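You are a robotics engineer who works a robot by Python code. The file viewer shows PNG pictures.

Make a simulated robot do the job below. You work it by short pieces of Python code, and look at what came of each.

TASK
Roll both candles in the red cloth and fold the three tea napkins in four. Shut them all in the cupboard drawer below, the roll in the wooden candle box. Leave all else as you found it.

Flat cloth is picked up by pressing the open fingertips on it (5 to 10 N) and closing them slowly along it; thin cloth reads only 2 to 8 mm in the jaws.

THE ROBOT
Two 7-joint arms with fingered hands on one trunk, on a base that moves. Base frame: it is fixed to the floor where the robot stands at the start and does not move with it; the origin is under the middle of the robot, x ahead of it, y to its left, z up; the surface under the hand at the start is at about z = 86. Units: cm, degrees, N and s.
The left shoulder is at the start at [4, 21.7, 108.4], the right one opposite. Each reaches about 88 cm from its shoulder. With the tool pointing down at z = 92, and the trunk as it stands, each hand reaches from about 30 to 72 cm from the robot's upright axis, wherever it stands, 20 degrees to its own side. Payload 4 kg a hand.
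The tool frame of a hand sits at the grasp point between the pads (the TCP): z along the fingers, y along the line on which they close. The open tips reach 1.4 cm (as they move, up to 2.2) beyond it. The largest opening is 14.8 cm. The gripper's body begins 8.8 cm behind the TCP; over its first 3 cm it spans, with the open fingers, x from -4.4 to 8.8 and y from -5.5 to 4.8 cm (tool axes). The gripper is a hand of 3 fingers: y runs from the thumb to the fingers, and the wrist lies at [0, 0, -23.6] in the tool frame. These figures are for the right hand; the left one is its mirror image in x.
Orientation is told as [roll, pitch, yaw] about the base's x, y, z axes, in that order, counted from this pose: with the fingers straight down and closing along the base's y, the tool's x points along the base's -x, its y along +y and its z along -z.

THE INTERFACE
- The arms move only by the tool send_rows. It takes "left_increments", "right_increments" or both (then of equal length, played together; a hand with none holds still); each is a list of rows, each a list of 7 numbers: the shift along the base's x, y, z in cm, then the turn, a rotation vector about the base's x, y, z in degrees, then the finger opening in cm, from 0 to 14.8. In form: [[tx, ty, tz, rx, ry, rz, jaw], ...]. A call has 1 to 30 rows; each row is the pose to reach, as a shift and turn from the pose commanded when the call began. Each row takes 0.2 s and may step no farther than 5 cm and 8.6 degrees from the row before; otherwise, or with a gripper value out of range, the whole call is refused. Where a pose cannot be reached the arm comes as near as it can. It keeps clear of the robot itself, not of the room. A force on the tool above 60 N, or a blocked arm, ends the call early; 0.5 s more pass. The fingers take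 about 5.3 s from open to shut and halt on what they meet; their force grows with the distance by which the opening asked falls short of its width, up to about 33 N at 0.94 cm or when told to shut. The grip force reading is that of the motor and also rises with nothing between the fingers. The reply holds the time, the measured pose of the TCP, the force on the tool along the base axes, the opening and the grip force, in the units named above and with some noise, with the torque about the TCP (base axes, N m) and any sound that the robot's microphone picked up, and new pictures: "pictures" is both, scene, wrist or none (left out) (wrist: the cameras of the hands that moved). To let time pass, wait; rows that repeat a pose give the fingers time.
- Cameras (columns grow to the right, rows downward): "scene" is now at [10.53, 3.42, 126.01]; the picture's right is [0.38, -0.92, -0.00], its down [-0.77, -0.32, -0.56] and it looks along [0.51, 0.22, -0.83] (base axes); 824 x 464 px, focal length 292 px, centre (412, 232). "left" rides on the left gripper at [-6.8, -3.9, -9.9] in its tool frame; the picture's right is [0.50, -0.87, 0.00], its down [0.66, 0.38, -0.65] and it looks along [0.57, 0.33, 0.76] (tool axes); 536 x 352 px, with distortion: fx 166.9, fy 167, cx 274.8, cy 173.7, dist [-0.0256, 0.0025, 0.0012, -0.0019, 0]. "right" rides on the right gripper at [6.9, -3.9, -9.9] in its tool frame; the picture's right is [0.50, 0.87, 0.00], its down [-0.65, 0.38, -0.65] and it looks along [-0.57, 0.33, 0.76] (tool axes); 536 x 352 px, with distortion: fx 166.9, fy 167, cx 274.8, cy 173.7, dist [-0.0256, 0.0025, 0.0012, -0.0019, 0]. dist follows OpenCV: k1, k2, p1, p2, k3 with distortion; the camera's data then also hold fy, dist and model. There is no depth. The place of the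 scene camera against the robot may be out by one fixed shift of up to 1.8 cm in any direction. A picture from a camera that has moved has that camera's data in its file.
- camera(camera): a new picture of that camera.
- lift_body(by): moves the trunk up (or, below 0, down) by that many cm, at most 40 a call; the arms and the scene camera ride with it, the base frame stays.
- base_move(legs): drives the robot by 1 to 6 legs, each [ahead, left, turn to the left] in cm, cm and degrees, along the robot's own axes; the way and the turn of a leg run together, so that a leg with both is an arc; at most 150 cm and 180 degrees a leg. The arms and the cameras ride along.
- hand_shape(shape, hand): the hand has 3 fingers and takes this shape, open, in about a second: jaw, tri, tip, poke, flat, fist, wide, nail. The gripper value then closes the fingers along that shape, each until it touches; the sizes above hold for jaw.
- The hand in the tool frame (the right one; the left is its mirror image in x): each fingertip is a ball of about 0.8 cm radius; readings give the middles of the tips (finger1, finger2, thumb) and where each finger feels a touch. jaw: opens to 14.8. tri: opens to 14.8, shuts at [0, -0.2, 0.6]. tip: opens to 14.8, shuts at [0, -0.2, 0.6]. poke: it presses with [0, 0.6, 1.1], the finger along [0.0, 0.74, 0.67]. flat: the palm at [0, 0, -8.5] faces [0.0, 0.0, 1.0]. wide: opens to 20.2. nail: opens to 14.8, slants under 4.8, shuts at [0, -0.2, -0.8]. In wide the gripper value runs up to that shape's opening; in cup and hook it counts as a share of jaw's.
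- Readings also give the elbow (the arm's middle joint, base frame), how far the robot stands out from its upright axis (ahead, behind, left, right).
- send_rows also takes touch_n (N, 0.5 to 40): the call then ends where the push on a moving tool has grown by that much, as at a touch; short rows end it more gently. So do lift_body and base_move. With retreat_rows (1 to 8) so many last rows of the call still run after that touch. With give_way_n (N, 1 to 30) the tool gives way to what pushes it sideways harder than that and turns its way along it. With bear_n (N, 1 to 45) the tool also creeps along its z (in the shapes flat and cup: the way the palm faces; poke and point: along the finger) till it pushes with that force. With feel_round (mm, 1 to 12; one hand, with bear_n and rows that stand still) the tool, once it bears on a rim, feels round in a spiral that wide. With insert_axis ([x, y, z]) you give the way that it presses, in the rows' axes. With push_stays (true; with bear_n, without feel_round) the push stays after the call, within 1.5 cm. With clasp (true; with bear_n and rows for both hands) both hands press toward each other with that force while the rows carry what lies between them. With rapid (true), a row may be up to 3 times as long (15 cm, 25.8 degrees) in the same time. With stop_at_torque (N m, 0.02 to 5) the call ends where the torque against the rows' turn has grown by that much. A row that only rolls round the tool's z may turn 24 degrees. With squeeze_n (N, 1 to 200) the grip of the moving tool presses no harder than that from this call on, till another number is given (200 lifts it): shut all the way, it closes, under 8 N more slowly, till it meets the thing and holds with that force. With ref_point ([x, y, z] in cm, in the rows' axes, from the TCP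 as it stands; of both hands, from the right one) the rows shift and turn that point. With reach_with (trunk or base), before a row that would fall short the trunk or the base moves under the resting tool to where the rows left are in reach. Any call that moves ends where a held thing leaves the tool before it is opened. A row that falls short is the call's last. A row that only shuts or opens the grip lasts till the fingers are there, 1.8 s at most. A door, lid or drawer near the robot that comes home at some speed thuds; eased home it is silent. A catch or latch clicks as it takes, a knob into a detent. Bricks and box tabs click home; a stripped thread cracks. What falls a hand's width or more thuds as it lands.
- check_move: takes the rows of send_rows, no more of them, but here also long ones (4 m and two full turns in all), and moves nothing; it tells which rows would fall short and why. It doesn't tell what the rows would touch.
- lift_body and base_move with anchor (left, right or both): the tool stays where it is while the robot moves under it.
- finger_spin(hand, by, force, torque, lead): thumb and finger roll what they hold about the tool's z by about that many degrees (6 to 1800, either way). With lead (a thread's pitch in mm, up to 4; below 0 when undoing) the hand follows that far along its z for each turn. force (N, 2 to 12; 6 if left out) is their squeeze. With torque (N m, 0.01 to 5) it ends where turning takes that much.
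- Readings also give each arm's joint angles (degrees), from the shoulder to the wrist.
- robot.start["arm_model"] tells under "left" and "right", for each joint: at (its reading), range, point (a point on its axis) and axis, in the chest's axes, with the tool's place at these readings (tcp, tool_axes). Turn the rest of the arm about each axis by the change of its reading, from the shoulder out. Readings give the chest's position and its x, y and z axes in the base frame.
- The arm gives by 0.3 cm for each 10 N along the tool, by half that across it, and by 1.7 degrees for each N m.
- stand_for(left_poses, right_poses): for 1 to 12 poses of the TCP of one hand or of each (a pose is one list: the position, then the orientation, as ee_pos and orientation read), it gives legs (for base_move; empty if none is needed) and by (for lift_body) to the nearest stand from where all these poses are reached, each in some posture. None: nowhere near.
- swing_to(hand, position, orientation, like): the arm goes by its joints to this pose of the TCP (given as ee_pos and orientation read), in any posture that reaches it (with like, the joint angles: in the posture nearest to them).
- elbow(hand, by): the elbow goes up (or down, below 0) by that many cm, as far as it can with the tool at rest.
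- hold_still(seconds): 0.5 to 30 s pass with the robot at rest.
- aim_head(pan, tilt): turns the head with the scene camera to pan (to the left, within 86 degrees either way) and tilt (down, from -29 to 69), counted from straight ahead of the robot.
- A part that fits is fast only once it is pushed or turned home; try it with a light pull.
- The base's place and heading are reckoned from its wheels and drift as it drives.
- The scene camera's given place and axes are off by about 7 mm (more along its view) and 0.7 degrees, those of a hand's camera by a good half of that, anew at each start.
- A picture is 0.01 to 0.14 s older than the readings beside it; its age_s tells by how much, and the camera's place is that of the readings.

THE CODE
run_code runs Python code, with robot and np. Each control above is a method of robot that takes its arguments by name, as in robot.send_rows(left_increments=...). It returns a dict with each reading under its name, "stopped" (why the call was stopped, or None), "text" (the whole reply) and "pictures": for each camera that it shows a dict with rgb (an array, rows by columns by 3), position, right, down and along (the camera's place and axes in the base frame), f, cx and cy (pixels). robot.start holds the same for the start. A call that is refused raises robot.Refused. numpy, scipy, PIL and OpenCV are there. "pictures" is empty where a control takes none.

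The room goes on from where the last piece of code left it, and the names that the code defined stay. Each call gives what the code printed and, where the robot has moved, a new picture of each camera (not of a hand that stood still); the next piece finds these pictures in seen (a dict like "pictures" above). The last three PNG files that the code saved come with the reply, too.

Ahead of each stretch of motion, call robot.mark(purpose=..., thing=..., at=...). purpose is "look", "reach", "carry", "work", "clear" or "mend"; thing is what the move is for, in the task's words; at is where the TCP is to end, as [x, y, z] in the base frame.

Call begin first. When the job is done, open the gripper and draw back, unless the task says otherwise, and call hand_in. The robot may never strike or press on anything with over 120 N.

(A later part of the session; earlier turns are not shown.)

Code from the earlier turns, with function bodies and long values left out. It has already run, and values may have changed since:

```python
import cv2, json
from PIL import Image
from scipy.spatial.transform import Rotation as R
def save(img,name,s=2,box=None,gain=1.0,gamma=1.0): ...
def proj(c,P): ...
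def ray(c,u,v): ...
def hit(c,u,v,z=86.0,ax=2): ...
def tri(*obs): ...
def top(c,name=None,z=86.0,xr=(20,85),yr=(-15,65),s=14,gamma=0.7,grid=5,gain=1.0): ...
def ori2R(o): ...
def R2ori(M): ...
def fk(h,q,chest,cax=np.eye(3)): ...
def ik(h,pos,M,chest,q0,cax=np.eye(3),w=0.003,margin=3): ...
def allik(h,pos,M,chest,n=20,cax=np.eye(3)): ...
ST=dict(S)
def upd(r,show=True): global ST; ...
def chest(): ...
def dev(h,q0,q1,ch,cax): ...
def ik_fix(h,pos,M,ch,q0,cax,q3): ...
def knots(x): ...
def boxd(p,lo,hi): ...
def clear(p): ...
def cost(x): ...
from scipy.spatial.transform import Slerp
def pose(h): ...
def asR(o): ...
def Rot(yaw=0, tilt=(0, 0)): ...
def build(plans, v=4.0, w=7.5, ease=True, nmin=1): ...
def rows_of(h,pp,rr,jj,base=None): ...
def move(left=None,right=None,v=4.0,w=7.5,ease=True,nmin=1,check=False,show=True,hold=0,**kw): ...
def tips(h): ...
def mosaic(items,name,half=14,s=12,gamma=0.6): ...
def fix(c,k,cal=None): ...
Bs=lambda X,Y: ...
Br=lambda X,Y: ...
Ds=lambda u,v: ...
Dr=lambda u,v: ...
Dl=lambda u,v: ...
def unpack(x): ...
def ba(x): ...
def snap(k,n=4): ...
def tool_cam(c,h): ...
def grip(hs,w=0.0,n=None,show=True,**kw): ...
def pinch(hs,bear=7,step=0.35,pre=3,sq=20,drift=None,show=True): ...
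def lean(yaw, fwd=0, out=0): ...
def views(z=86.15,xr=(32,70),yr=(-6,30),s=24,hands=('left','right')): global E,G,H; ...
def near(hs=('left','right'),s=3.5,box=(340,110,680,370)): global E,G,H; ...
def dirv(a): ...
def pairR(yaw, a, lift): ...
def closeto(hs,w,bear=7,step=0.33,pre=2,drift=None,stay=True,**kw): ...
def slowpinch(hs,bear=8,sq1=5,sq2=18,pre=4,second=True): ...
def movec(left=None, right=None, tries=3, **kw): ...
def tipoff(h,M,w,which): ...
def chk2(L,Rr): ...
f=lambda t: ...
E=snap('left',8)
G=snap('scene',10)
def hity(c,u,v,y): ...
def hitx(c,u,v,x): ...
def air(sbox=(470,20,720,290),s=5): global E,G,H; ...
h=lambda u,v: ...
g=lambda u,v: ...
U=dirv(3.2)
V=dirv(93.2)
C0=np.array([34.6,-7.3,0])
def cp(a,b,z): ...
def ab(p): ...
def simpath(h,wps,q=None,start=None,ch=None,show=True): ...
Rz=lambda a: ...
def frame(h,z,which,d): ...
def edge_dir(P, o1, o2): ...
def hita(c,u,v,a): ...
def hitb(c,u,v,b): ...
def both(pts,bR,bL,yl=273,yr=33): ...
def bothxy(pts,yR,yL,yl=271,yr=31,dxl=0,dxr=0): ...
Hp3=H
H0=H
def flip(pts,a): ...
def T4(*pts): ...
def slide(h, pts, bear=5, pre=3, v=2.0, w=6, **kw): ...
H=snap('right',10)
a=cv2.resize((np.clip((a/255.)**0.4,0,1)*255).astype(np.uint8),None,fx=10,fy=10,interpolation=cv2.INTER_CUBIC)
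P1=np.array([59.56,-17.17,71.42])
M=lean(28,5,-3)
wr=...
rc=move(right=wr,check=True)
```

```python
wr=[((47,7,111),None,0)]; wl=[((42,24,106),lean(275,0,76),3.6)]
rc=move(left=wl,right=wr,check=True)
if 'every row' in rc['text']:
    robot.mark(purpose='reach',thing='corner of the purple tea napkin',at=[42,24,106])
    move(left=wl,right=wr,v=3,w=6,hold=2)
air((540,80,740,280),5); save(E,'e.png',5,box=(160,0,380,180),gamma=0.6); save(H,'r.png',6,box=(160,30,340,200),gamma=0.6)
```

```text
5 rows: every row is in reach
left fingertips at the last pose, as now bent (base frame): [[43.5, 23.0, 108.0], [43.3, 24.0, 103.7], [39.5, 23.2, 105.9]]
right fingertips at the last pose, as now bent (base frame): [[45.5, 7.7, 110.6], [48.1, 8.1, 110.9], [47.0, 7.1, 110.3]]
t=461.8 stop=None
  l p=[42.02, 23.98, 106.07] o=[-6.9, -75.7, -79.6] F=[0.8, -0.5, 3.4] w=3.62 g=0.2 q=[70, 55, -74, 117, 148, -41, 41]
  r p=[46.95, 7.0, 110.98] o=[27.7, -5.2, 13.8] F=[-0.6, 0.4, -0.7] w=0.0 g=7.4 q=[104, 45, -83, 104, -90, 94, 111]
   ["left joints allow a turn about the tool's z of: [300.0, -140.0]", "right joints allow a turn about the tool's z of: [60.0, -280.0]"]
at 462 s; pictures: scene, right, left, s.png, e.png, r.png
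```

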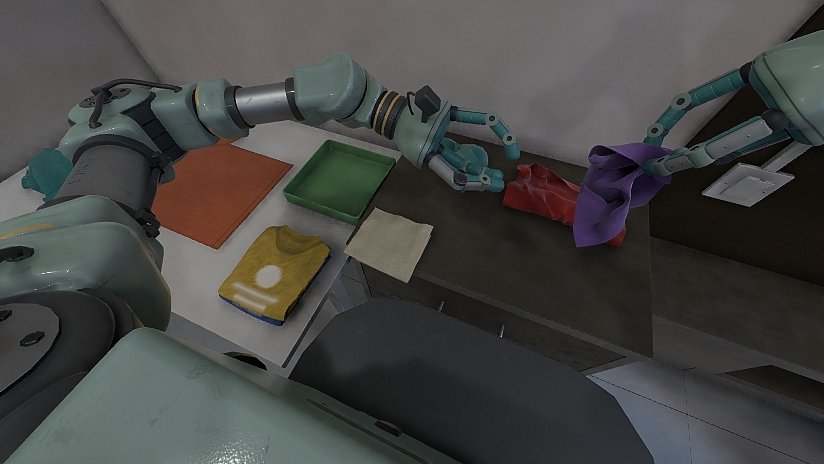

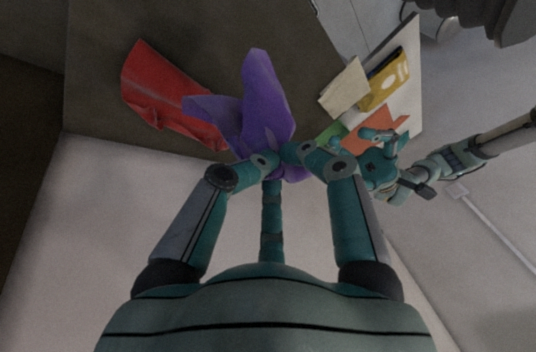

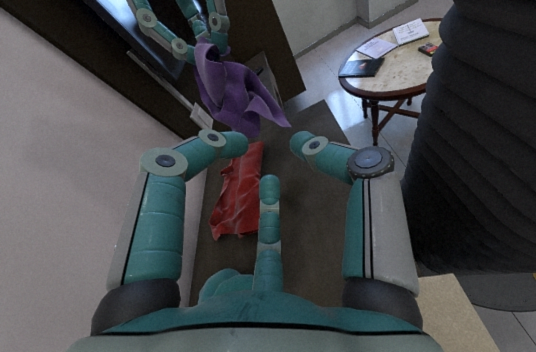

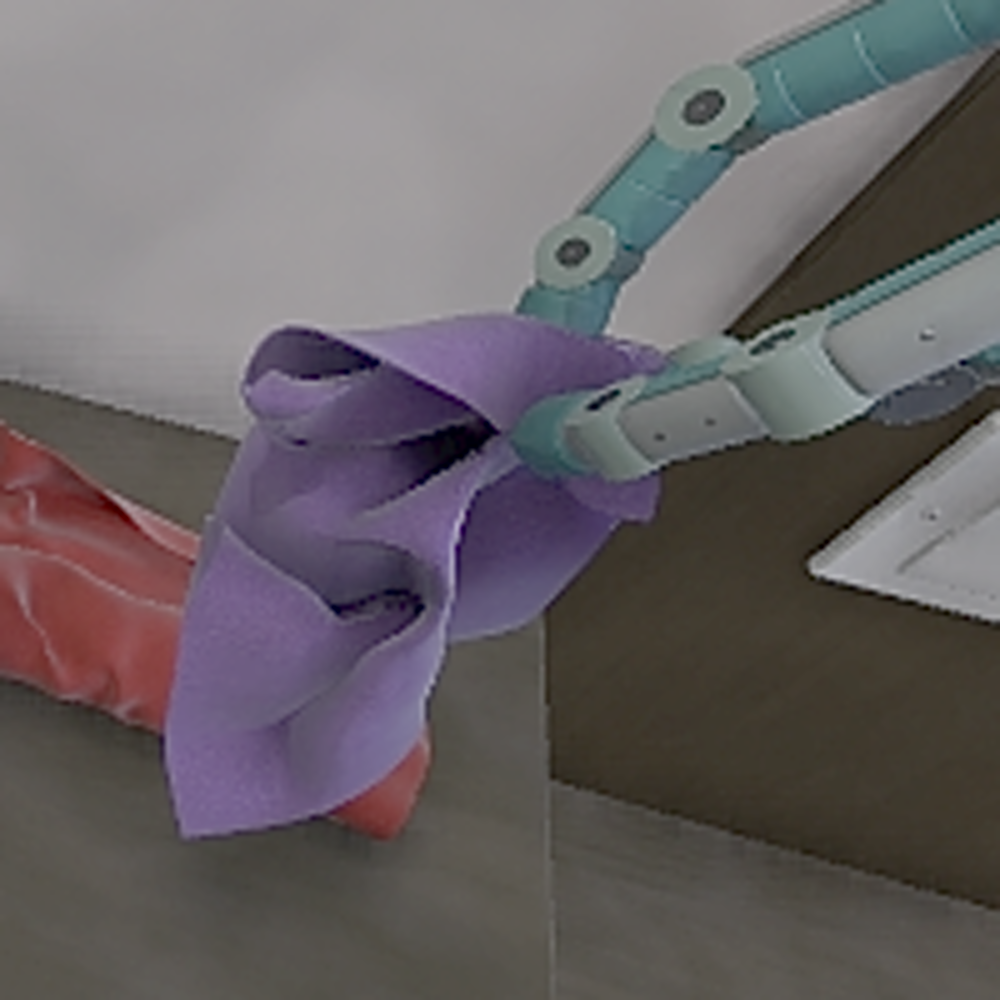

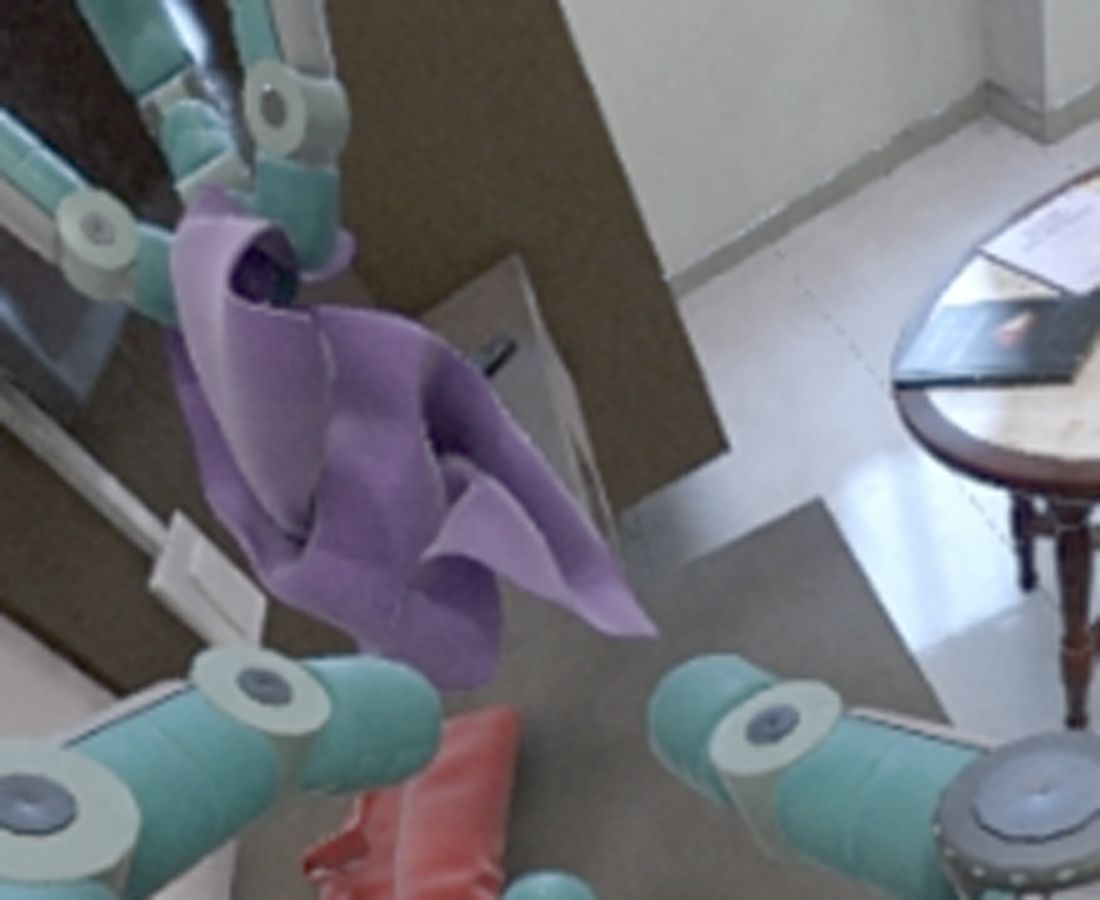

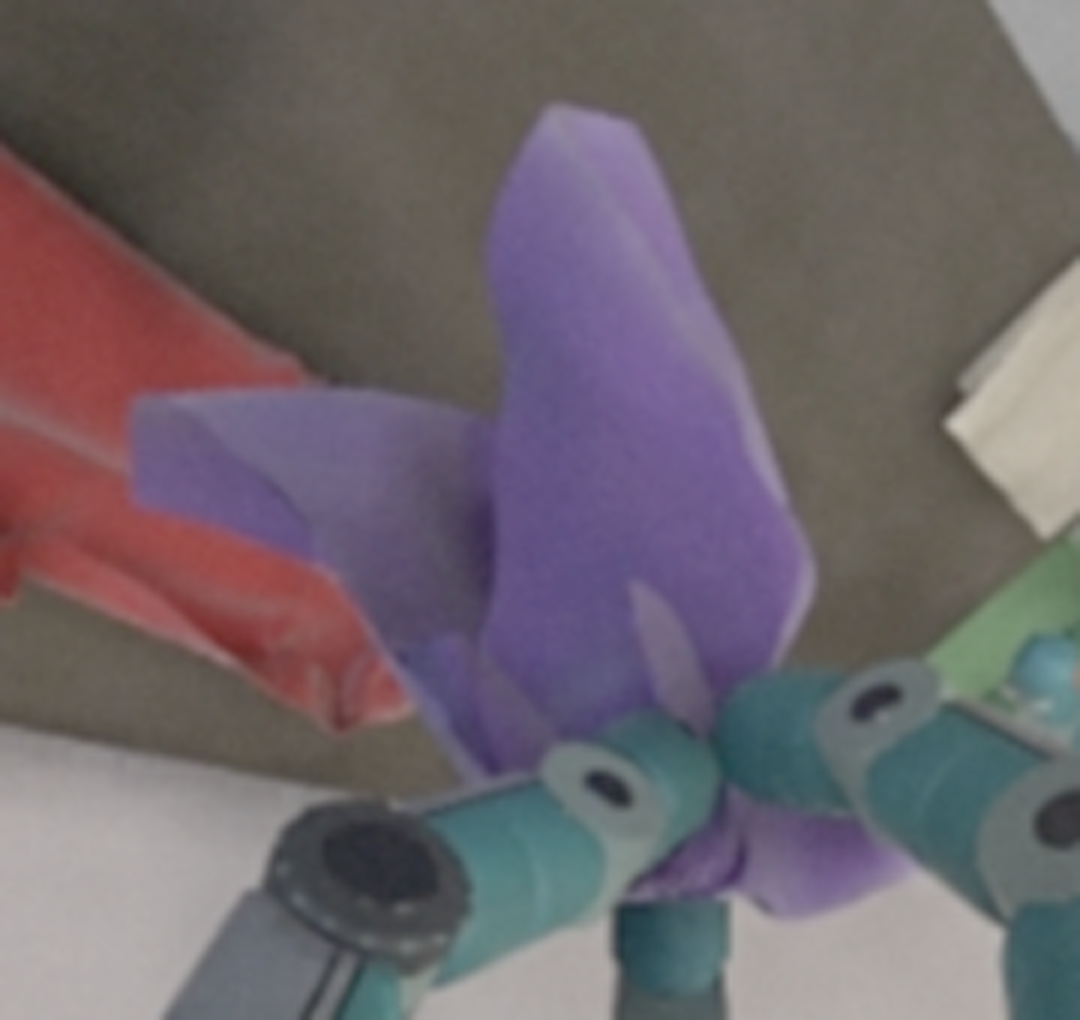

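```python
sg=lambda x,y:(G,540+x/5-0.4,80+y/5-0.4); se=lambda x,y:(E,160+x/5-0.4,y/5-0.4); sh=lambda x,y:(H,160+x/6-0.4,30+y/6-0.4)
print('tip',tri(sg(225,528),se(420,562)))
print('tip alt',tri(sg(225,528),se(440,552)))
print('low',tri(sg(182,835),se(658,635)),tri(sg(182,835),se(658,635),sh(555,103)),tri(sg(182,835),se(658,635),sh(635,125)))
print('mid',tri(sg(165,735),se(560,600)),tri(sg(165,735),se(600,625)))
print('edge',tri(sg(335,608),se(478,472)))
print('loop',tri(sg(415,600),se(445,455)))
print('loop2',tri(sg(440,570),se(435,345)))
print('back low',tri(sg(445,640),se(470,690)), tri(se(470,690),sh(135,450)))
print('left loop',tri(sg(245,390),se(320,310)),tri(sg(245,390),se(300,540)))
G=snap('scene',12); E=snap('left',8)
save(G,'s.png',10,box=(565,135,665,255),gamma=0.45); save(E,'e.png',11,box=(200,50,300,145),gamma=0.6)
```

```text
tip (array([ 46.13,  12.57, 104.59]), array([0.1, 0.1]))
tip alt (array([ 45.56,  12.7 , 104.81]), array([0.1, 0.1]))
low (array([42.29,  9.26, 96.31]), array([0.24, 0.24])) (array([42.98,  8.27, 95.14]), array([0.75, 0.53, 0.48])) (array([42.37,  9.03, 96.05]), array([0.29, 0.27, 0.17]))
mid (array([43.49, 11.13, 99.97]), array([0.93, 0.93])) (array([43.27, 11.21, 99.19]), array([0.23, 0.23]))
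edge (array([ 44.45,   9.49, 104.51]), array([0.04, 0.04]))
loop (array([ 45.57,   7.66, 104.6 ]), array([0.03, 0.03]))
loop2 (array([ 43.81,   8.41, 107.38]), array([0.12, 0.12]))
back low (array([53.03,  3.26, 94.8 ]), array([1.62, 1.62])) (array([52.98,  4.51, 94.83]), array([1.43, 1.43]))
left loop (array([ 43.58,  14.65, 110.89]), array([0.13, 0.13])) (array([ 47.83,  13.76, 107.38]), array([0.18, 0.18]))
at 462 s; pictures: s.png, e.png
```

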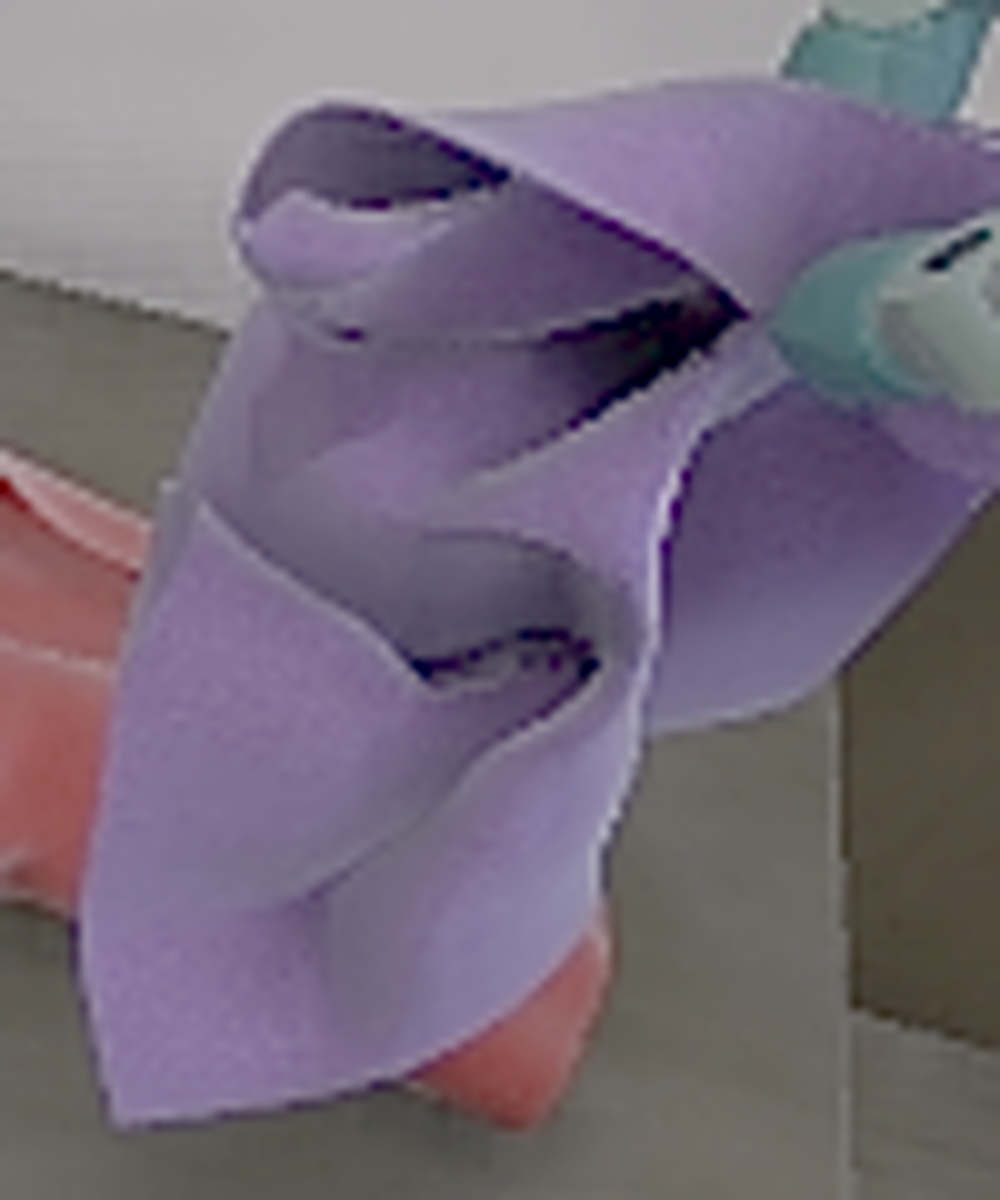

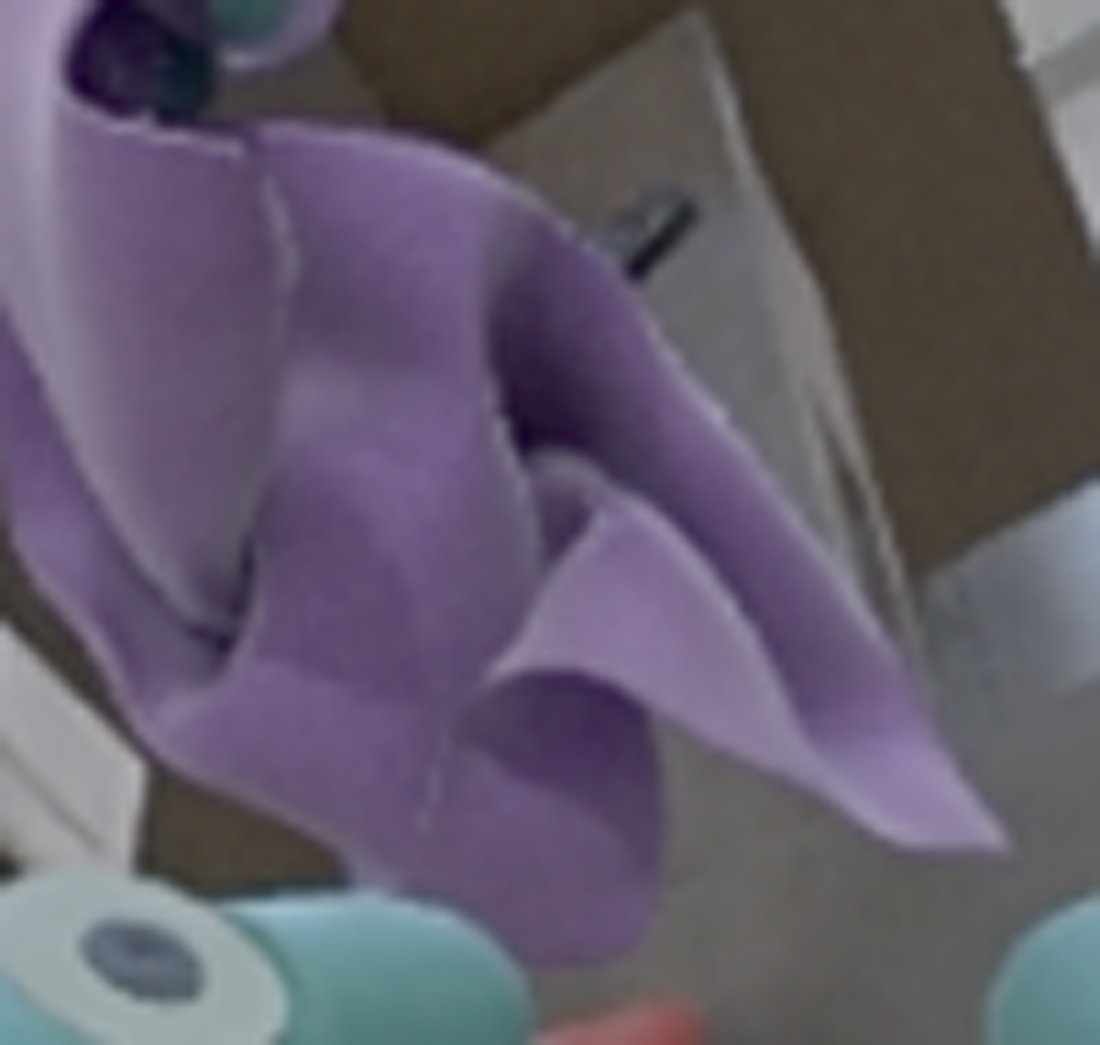

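```python
A=np.array([42.35,9.1,96.1])
for x,y in [(290,826),(330,818),(360,800),(400,765)]:
    print((x,y),tri(sg(x,y),sh(555,103)),tri(sg(x,y),sh(555,103),se(615,570)))
e1=np.array([43.27,11.21,99.19])-A; e1/=np.linalg.norm(e1)
e2=edge_dir(A,sg(290,826),sh(575,108)); print(e1,e2,e1@e2)
n=np.cross(e1,e2); n/=np.linalg.norm(n); d=(e1+e2); d/=np.linalg.norm(d); print('n',n,'d',d)
```

```text
(290, 826) (array([43.01,  6.82, 97.19]), array([0.05, 0.05])) (array([43.  ,  6.71, 97.57]), array([0.3 , 0.12, 0.31]))
(330, 818) (array([42.89,  6.26, 98.29]), array([0.01, 0.01])) (array([43.09,  6.36, 97.88]), array([0.25, 0.19, 0.24]))
(360, 800) (array([42.91,  5.9 , 99.26]), array([0.15, 0.15])) (array([43.21,  6.18, 98.25]), array([0.73, 0.34, 0.61]))
(400, 765) (array([ 43.03,   5.49, 100.66]), array([0.47, 0.47])) (array([43.41,  6.01, 98.85]), array([1.48, 0.57, 1.23]))
[0.23876701 0.54760695 0.80194572] [ 0.15556687 -0.81858707  0.55291424] 0.03228747985785418
n [ 0.95974247 -0.00726528 -0.28078749] d [ 0.27444086 -0.18859149  0.94292919]
at 462 s; pictures: none, as the robot has not moved
```

```python
zd=np.array([0.12,-0.87,0.48]); zd/=np.linalg.norm(zd)
Mg=frame('left',zd,'th',[-1,0,0.2])
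wl=[((41.5,20,104.5),Mg,3.6)]; wr=[((47,4,123),lean(15,0,-60),0)]
simpath('left',[(wl[0][0],Mg),((42.6,9.5,111),Mg),((43,18,121),lean(273,0,60)),((44,18,121),lean(273,0,20))])
rc=move(left=wl,right=wr,check=True)
if 'every row' in rc['text']:
    robot.mark(purpose='reach',thing='corner of the purple tea napkin',at=[41.5,20,104.5])
    move(left=wl,right=wr,v=2.5,w=5,hold=3)
air((540,20,780,260),4); save(E,'e.png',5,box=(160,20,380,200),gamma=0.6); save(H,'r.png',5,box=(140,0,360,200),gamma=0.6)
```

```text
l [ 41.5  20.  104.5] q [ 20.  26. -32. 106. 161. -53.  25.] err 0.00 elb [15. 54. 87.] wr [39. 40. 93.]
l [ 42.6   9.5 111. ] q [ 32.  17. -43. 110. 145. -32.  29.] err 0.00 elb [22. 49. 89.] wr [ 40.  30. 100.]
l [ 43.  18. 121.] q [104.  41. -80. 109. 144. -56.  79.] err 0.00 elb [ 29.  62. 125.] wr [ 42.  38. 133.]
l [ 44.  18. 121.] q [127.  20. -97.  89. 160. -93.  96.] err 0.00 elb [ 30.  50. 138.] wr [ 44.  26. 143.]
8 rows: every row is in reach
left fingertips at the last pose, as now bent (base frame): [[43.3, 20.6, 106.3], [42.5, 18.4, 102.6], [39.1, 19.4, 105.3]]
right fingertips at the last pose, as now bent (base frame): [[45.6, 4.8, 123.1], [48.1, 5.0, 123.5], [47.1, 4.5, 122.5]]
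t=464.8 stop=stopped in row 12 (left hand): the arm was blocked; the commanded pose is now the measured one
  l p=[41.62, 20.33, 104.51] o=[-155.0, -62.5, 69.0] F=[0.1, 1.3, 4.3] w=3.62 g=0.1 q=[19, 24, -26, 108, 151, -56, 36]
  r p=[47.14, 4.09, 121.97] o=[56.5, -9.8, 9.5] F=[-1.9, 0.3, -1.8] w=0.0 g=6.9 q=[98, 55, -68, 97, -68, 88, 101]
   ["left joints allow a turn about the tool's z of: [120.0, -150.0]", "right joints allow a turn about the tool's z of: [70.0, -270.0]", 'the left forearm leant on something, up to 29 N', 'stops so far: 1', 'stopped in row 12 (left hand): the arm was blocked; the commanded pose is now the measured one']
at 465 s; pictures: scene, right, left, s.png, e.png, r.png
```

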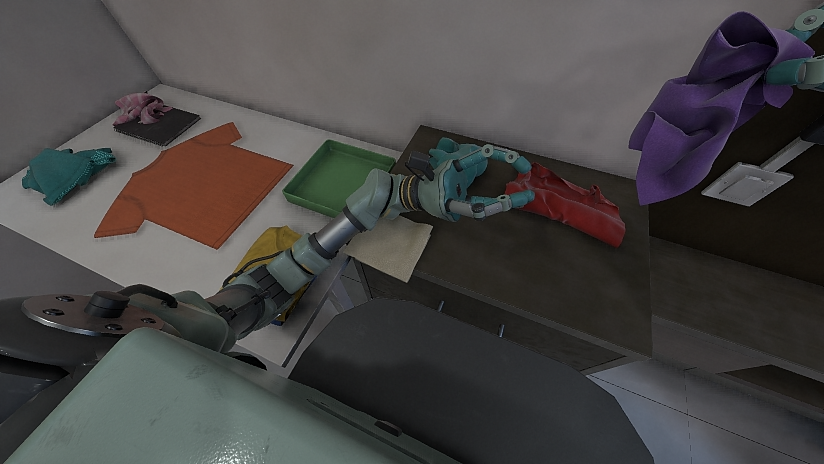

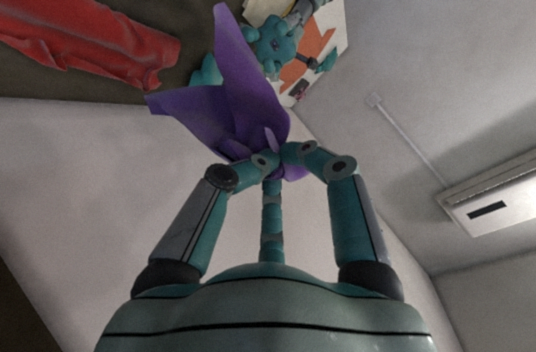

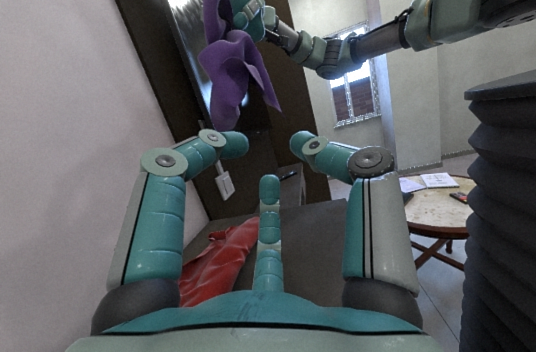

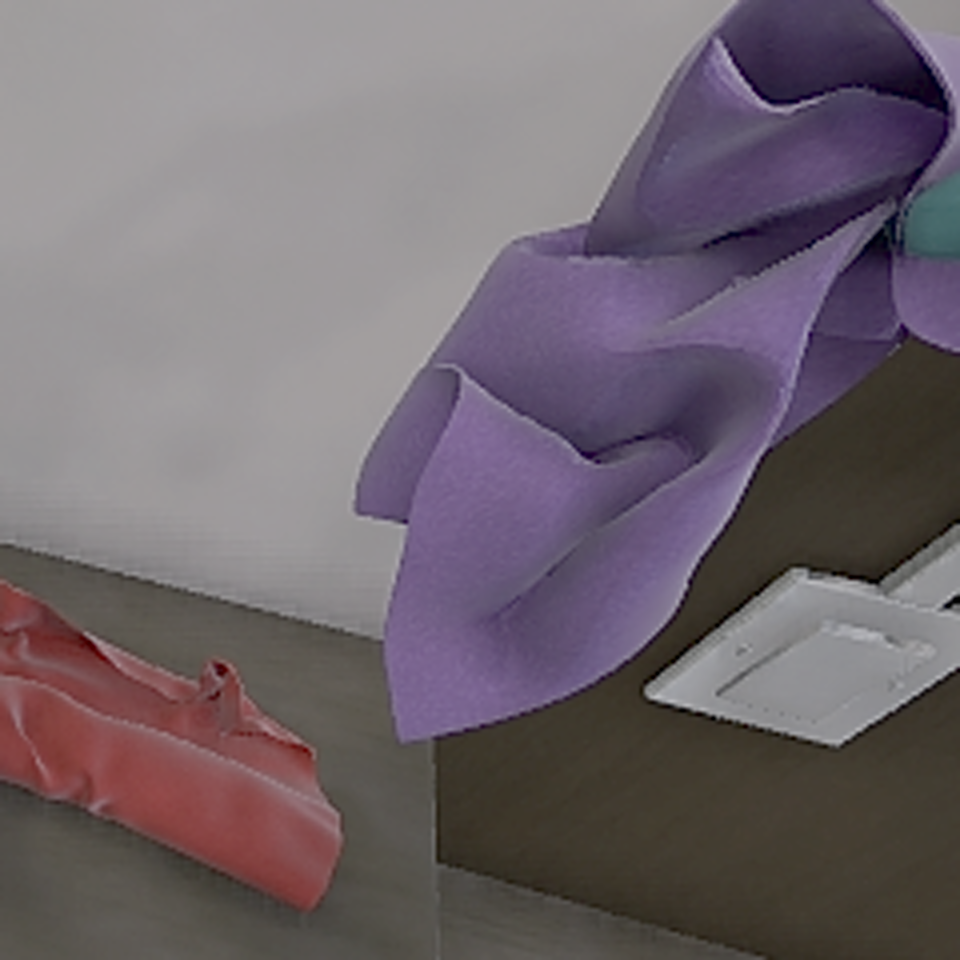

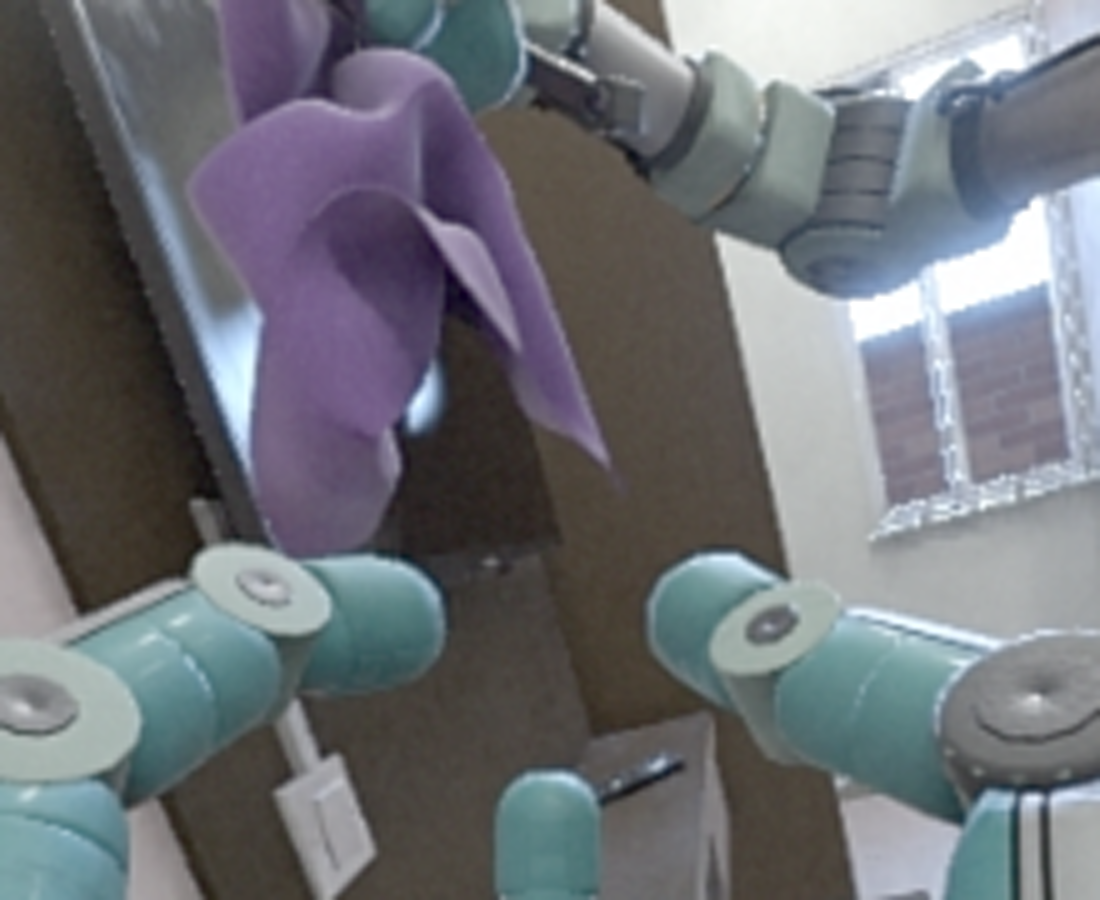

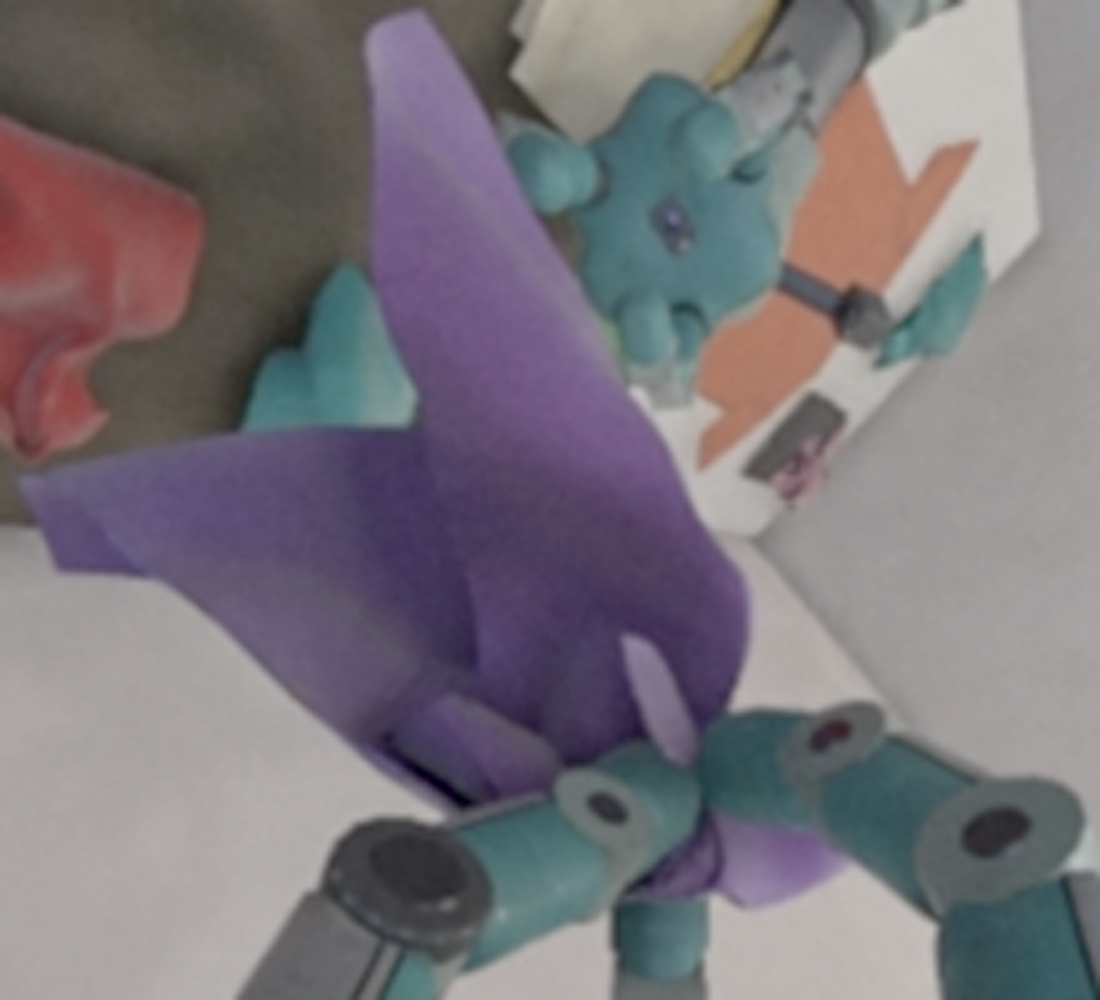

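```python
def boxdist(p,lo,hi):
    q=np.array([(p-C0)@U,(p-C0)@V,p[2]]); return np.linalg.norm(np.maximum(0,np.maximum(np.array(lo)-q,q-np.array(hi))))
OBST=[((0,-0.7,0),(41,54,86.1)),((-30,56,0),(41,160,80))]
def clear(h,q,ch=None):
    c,cax=chest(); pts=fk(h,np.array(q,float),c if ch is None else np.array(ch,float),np.array(cax))[2]
    S=[pts[i]+(pts[j]-pts[i])*t for i,j in ((2,3),(3,4),(4,5),(5,6)) for t in np.linspace(0,1,9)]
    return round(min(boxdist(p,*o) for p in S for o in OBST),1)
print('now',clear('left',ST['left_joint angles']),ST['left_elbow'],chest()[0])
sg=lambda x,y:(G,540+x/4-0.4,20+y/4-0.4); se=lambda x,y:(E,160+x/5-0.4,20+y/5-0.4); sh=lambda x,y:(H,140+x/5-0.4,y/5-0.4)
A,res=tri(sg(402,742),se(610,470),sh(422,10)); print(A,res)
e1=edge_dir(A,sg(385,650),se(580,420)); e2=edge_dir(A,sg(520,718),sh(372,30)); print(e1,e2,e1@e2)
print(tri(sg(540,712),sh(368,38),se(530,420)),tri(sg(385,640),se(572,395)),tri(sg(455,368),se(395,195)))
```

```text
now 4.9 [14.9, 53.5, 86.5] [-7.0000e-02  1.6610e+01  1.1729e+02]
[ 41.96   6.95 108.19] [0.43 0.75 0.44]
[0.17061005 0.70143171 0.69201573] [ 0.04861621 -0.77716822  0.62741216] -0.10265693753490122
(array([ 43.35,   4.74, 110.08]), array([0.87, 0.97, 1.8 ])) (array([ 42.35,   9.24, 110.68]), array([0.07, 0.07])) (array([ 45.12,  11.09, 116.37]), array([0.44, 0.44]))
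at 465 s; pictures: none, as the robot has not moved
```

```python
def simpath(h,wps,q=None,start=None,ch=None,show=True):
    c,cax=chest(); cax=np.array(cax)
    if ch is not None: c=np.array(ch,float)
    q=np.array(ST[h+'_joint angles'] if q is None else q,float); p0,M0=pose(h) if start is None else start
    for wp in wps:
        p1=np.array(wp[0],float); M1=M0 if wp[1] is None else wp[1]
        sl=Slerp([0,1],R.from_matrix([M0,M1])); n=int(max(np.linalg.norm(p1-p0)/3,np.degrees(R.from_matrix(M1@M0.T).magnitude())/8,1))+1; em=0; cl=99
        for s in np.linspace(0,1,n+1)[1:]:
            q,e=ik(h,p0+(p1-p0)*s,sl(s).as_matrix(),c,q,cax); em=max(em,e); cl=min(cl,clear(h,q,c))
        pts=fk(h,q,c,cax)[2]
        if show: print(h[0],p1.round(1),'q',q.round(0),'err %.2f'%em,'elb',pts[3].round(0),'wr',pts[5].round(0),'clear',cl)
        p0,M0=p1,M1
    return q
for el in (35,45):
    zd=np.array([0.12,-np.cos(np.radians(el)),np.sin(np.radians(el))]); zd/=np.linalg.norm(zd); Mg=frame('left',zd,'th',[-1,0,0.2])
    Ag=np.array([42.3,7,122.5])
    simpath('left',[((41.6,18,112),None),(Ag-7*zd,Mg),(Ag,Mg),((43,18,121),lean(273,0,70))])
simpath('right',[((47,4,134),lean(15,0,-57))])
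```

```text
l [ 41.6  18.  112. ] q [ 28.  26. -30. 115. 143. -43.  45.] err 0.00 elb [19. 54. 89.] wr [ 39.  39. 102.] clear 5.9
l [ 41.5  12.7 118.5] q [ 32.  15. -34. 118. 134. -30.  45.] err 0.00 elb [23. 48. 89.] wr [ 39.  32. 105.] clear 6.9
l [ 42.3   7.  122.5] q [ 43.  11. -44. 115. 124. -18.  49.] err 0.00 elb [28. 45. 92.] wr [ 39.  26. 109.] clear 7.0
l [ 43.  18. 121.] q [ 89.  42. -65. 112. 138. -54.  80.] err 0.00 elb [ 29.  63. 118.] wr [ 42.  40. 129.] clear 10.8
l [ 41.6  18.  112. ] q [ 28.  26. -30. 115. 143. -43.  45.] err 0.00 elb [19. 54. 89.] wr [ 39.  39. 102.] clear 5.9
l [ 41.5  11.9 117.6] q [ 24.   4. -29. 113. 142. -39.  34.] err 0.00 elb [19. 41. 85.] wr [ 39.  28. 101.] clear 5.7
l [ 42.3   7.  122.5] q [ 32.  -0. -35. 111. 133. -28.  37.] err 0.00 elb [24. 38. 88.] wr [ 39.  24. 106.] clear 5.7
l [ 43.  18. 121.] q [ 88.  42. -65. 112. 138. -54.  80.] err 0.00 elb [ 29.  63. 118.] wr [ 42.  40. 129.] clear 6.8
r [ 47.   4. 134.] q [113.  47. -69.  80. -71. 104.  99.] err 0.00 elb [ 31. -28. 129.] wr [ 48. -16. 147.] clear 39.5
at 465 s; pictures: none, as the robot has not moved
```

```python
c,cax=chest(); cax=np.array(cax)
zd=np.array([0.12,-np.cos(np.radians(35)),np.sin(np.radians(35))]); zd/=np.linalg.norm(zd); Mg=frame('left',zd,'th',[-1,0,0.2])
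for P,M in (((41.6,18,112),pose('left')[1]),(Ag,Mg)):
    print(P)
    S=allik('left',P,M,c,40,cax)
    for q,el in sorted(S,key=lambda s:s[1][2]):
        if q[2]<0: print(q,el,clear('left',q))
```

```text
(41.6, 18, 112)
[  20.   -2.   -1.  115. -100.   83. -149.] [18. 38. 84.] 6.0
[ 21.   6.  -8. 115. 129. -72.  72.] [18. 43. 85.] 6.0
[ 24.  18. -21. 115. 135. -54.  58.] [18. 50. 87.] 6.6
[  34.   32.  -40.  115.  -42.   36. -169.] [20. 57. 92.] 10.2
[  34.   32.  -40.  115.  -42.   36. -169.] [20. 57. 92.] 10.2
[ 42.  39. -54. 115. -15.  31. 169.] [22. 61. 96.] 13.0
[  49.   42.  -64.  115. -161.  -31.  -13.] [23. 62. 99.] 14.6
[  49.   42.  -64.  115. -161.  -31.  -13.] [23. 62. 99.] 14.6
[  49.   42.  -64.  115. -161.  -31.  -13.] [23. 62. 99.] 14.6
[ 58.  44. -77. 115.  22.  35. 132.] [ 25.  63. 103.] 15.9
[ 70.  45. -94. 115.  37.  43. 115.] [ 27.  64. 108.] 15.7
[  73.   45.  -98.  115. -117.  -46.  -45.] [ 27.  64. 109.] 15.7
[  72.   45.  -96.  115. -118.  -45.  -44.] [ 27.  64. 109.] 16.0
[  76.   44. -102.  115.   42.   48.  108.] [ 28.  63. 110.] 15.8
[  77.   44. -104.  115. -112.  -49.  -47.] [ 28.  63. 111.] 15.5
[  79.   44. -106.  115.   44.   51.  105.] [ 28.  63. 111.] 15.9
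[  92.   39. -124.  115.   50.   65.   93.] [ 30.  62. 117.] 16.2
[  98.   35. -133.  115.  -87.  -74.  -52.] [ 32.  60. 120.] 16.3
[ 42.3   7.  122.5]
[ 28. -16. -14. 115. 106. -64.  79.] [21. 29. 88.] 8.2
[ 33.  -3. -27. 115. 107. -42.  71.] [24. 37. 88.] 6.9
[  30.   -8.  -21.  115. -100.   51. -132.] [23. 33. 88.] 7.2
[  27.  -18.  -13.  115. -110.   66. -137.] [21. 28. 88.] 8.5
[  36.    2.  -32.  115.  -87.   34. -130.] [25. 40. 89.] 6.7
[  36.    3.  -33.  115.  -86.   32. -131.] [26. 40. 89.] 6.7
[ 39.   7. -38. 115. 115. -24.  59.] [27. 43. 91.] 6.8
[  46.   15.  -49.  115.  -43.   12. -156.] [29. 47. 94.] 8.4
[  48.   16.  -51.  115.  -29.   10. -169.] [29. 48. 95.] 9.2
[  48.   16.  -51.  115.  -29.   10. -169.] [29. 48. 95.] 9.2
[ 48.  16. -52. 115. 161. -10.  12.] [29. 48. 95.] 9.2
[  52.   19.  -57.  115. -159.  -10.  -26.] [30. 50. 97.] 11.4
[ 55.  20. -61. 115.  35.  12. 129.] [31. 50. 98.] 12.9
[ 56.  21. -63. 115.  45.  14. 120.] [31. 51. 99.] 13.6
[ 58.  22. -65. 115.  50.  15. 115.] [ 31.  51. 100.] 14.7
[  62.   23.  -71.  115. -108.  -21.  -67.] [ 32.  52. 102.] 16.6
[ 64.  24. -73. 115.  64.  24.  99.] [ 33.  53. 103.] 17.7
[ 66.  24. -76. 115.  66.  26.  96.] [ 33.  53. 104.] 18.5
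[ 72.  25. -83. 115. -93. -34. -72.] [ 34.  53. 107.] 21.2
[  99.   21. -118.  115.  -66.  -72.  -64.] [ 36.  51. 121.] 23.1
[  98.   21. -117.  115.  -67.  -70.  -64.] [ 36.  51. 121.] 23.0
[  99.   21. -118.  115.  -66.  -72.  -64.] [ 36.  51. 122.] 23.1
[ 103.   18. -124.  115.  -61.  -80.  -61.] [ 36.  50. 124.] 22.9
[ 105.   17. -126.  115.   73.   83.   73.] [ 36.  49. 125.] 23.2
[ 107.   15. -130.  115.   73.   87.   72.] [ 36.  48. 126.] 22.7
[ 112.   11. -137.  115.   72.   98.   69.] [ 36.  45. 129.] 22.9
[ 117.    5. -144.  115.  -40. -110.  -43.] [ 36.  42. 132.] 23.2
[ 117.    5. -144.  115.  -40. -110.  -43.] [ 36.  42. 132.] 23.2
at 465 s; pictures: none, as the robot has not moved
```

```python
robot.mark(purpose='mend',thing='left forearm clear of the cupboard',at=[41.6,20.3,116.5])
r=upd(robot.lift_body(by=12)); print(r['text'][-600:]); print(clear('left',ST['left_joint angles']))
air((600,150,720,240),9); save(E,'e.png',10,box=(230,60,320,140),gamma=0.5); save(H,'r.png',10,box=(190,0,280,60),gamma=0.6)
```

```text
t=467.5 stop=None
  l p=[41.65, 20.26, 116.55] o=[-154.9, -62.5, 68.9] F=[0.3, 1.1, 4.5] w=3.62 g=0.2 q=[19, 24, -26, 108, 151, -57, 36]
  r p=[47.17, 4.05, 133.88] o=[56.2, -9.7, 9.5] F=[-1.8, 1.0, -1.7] w=0.0 g=7.1 q=[98, 55, -68, 97, -68, 88, 101]
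t_ft_force: [-1.8, 1.0, -1.7]
right_wrist_torque: [0.12, -0.07, -0.25]
right_width: 0.0
right_gripper_force: 7.1
right_shape: jaw
right_fingertips: [[1.27, 0.78, 0.68], [-1.24, 0.73, 0.6], [0.0, -0.18, 0.7]]
right_joint angles: [98.5, 55.8, -68.8, 97.2, -68.9, 88.0, 101.8]
right_elbow: [29.1, -31.8, 134.0]
trunk travel left (down, up): [-46.4, 4.1]
robot x, y, heading: [-0.54, 16.5, 3.5]
stands out: [52.0, 28.0, 43.0, 58.0]
chest position: [-0.02, 16.59, 129.42]
chest axes: [[0.9979, 0.065, -0.0039], [-0.065, 0.9979, 0.0009], [0.0039, -0.0006, 1.0]]
head pan, tilt: [22.6, 55.9]
stops so far: 1
15.9
at 468 s; pictures: scene, right, left, s.png, e.png, r.png
```

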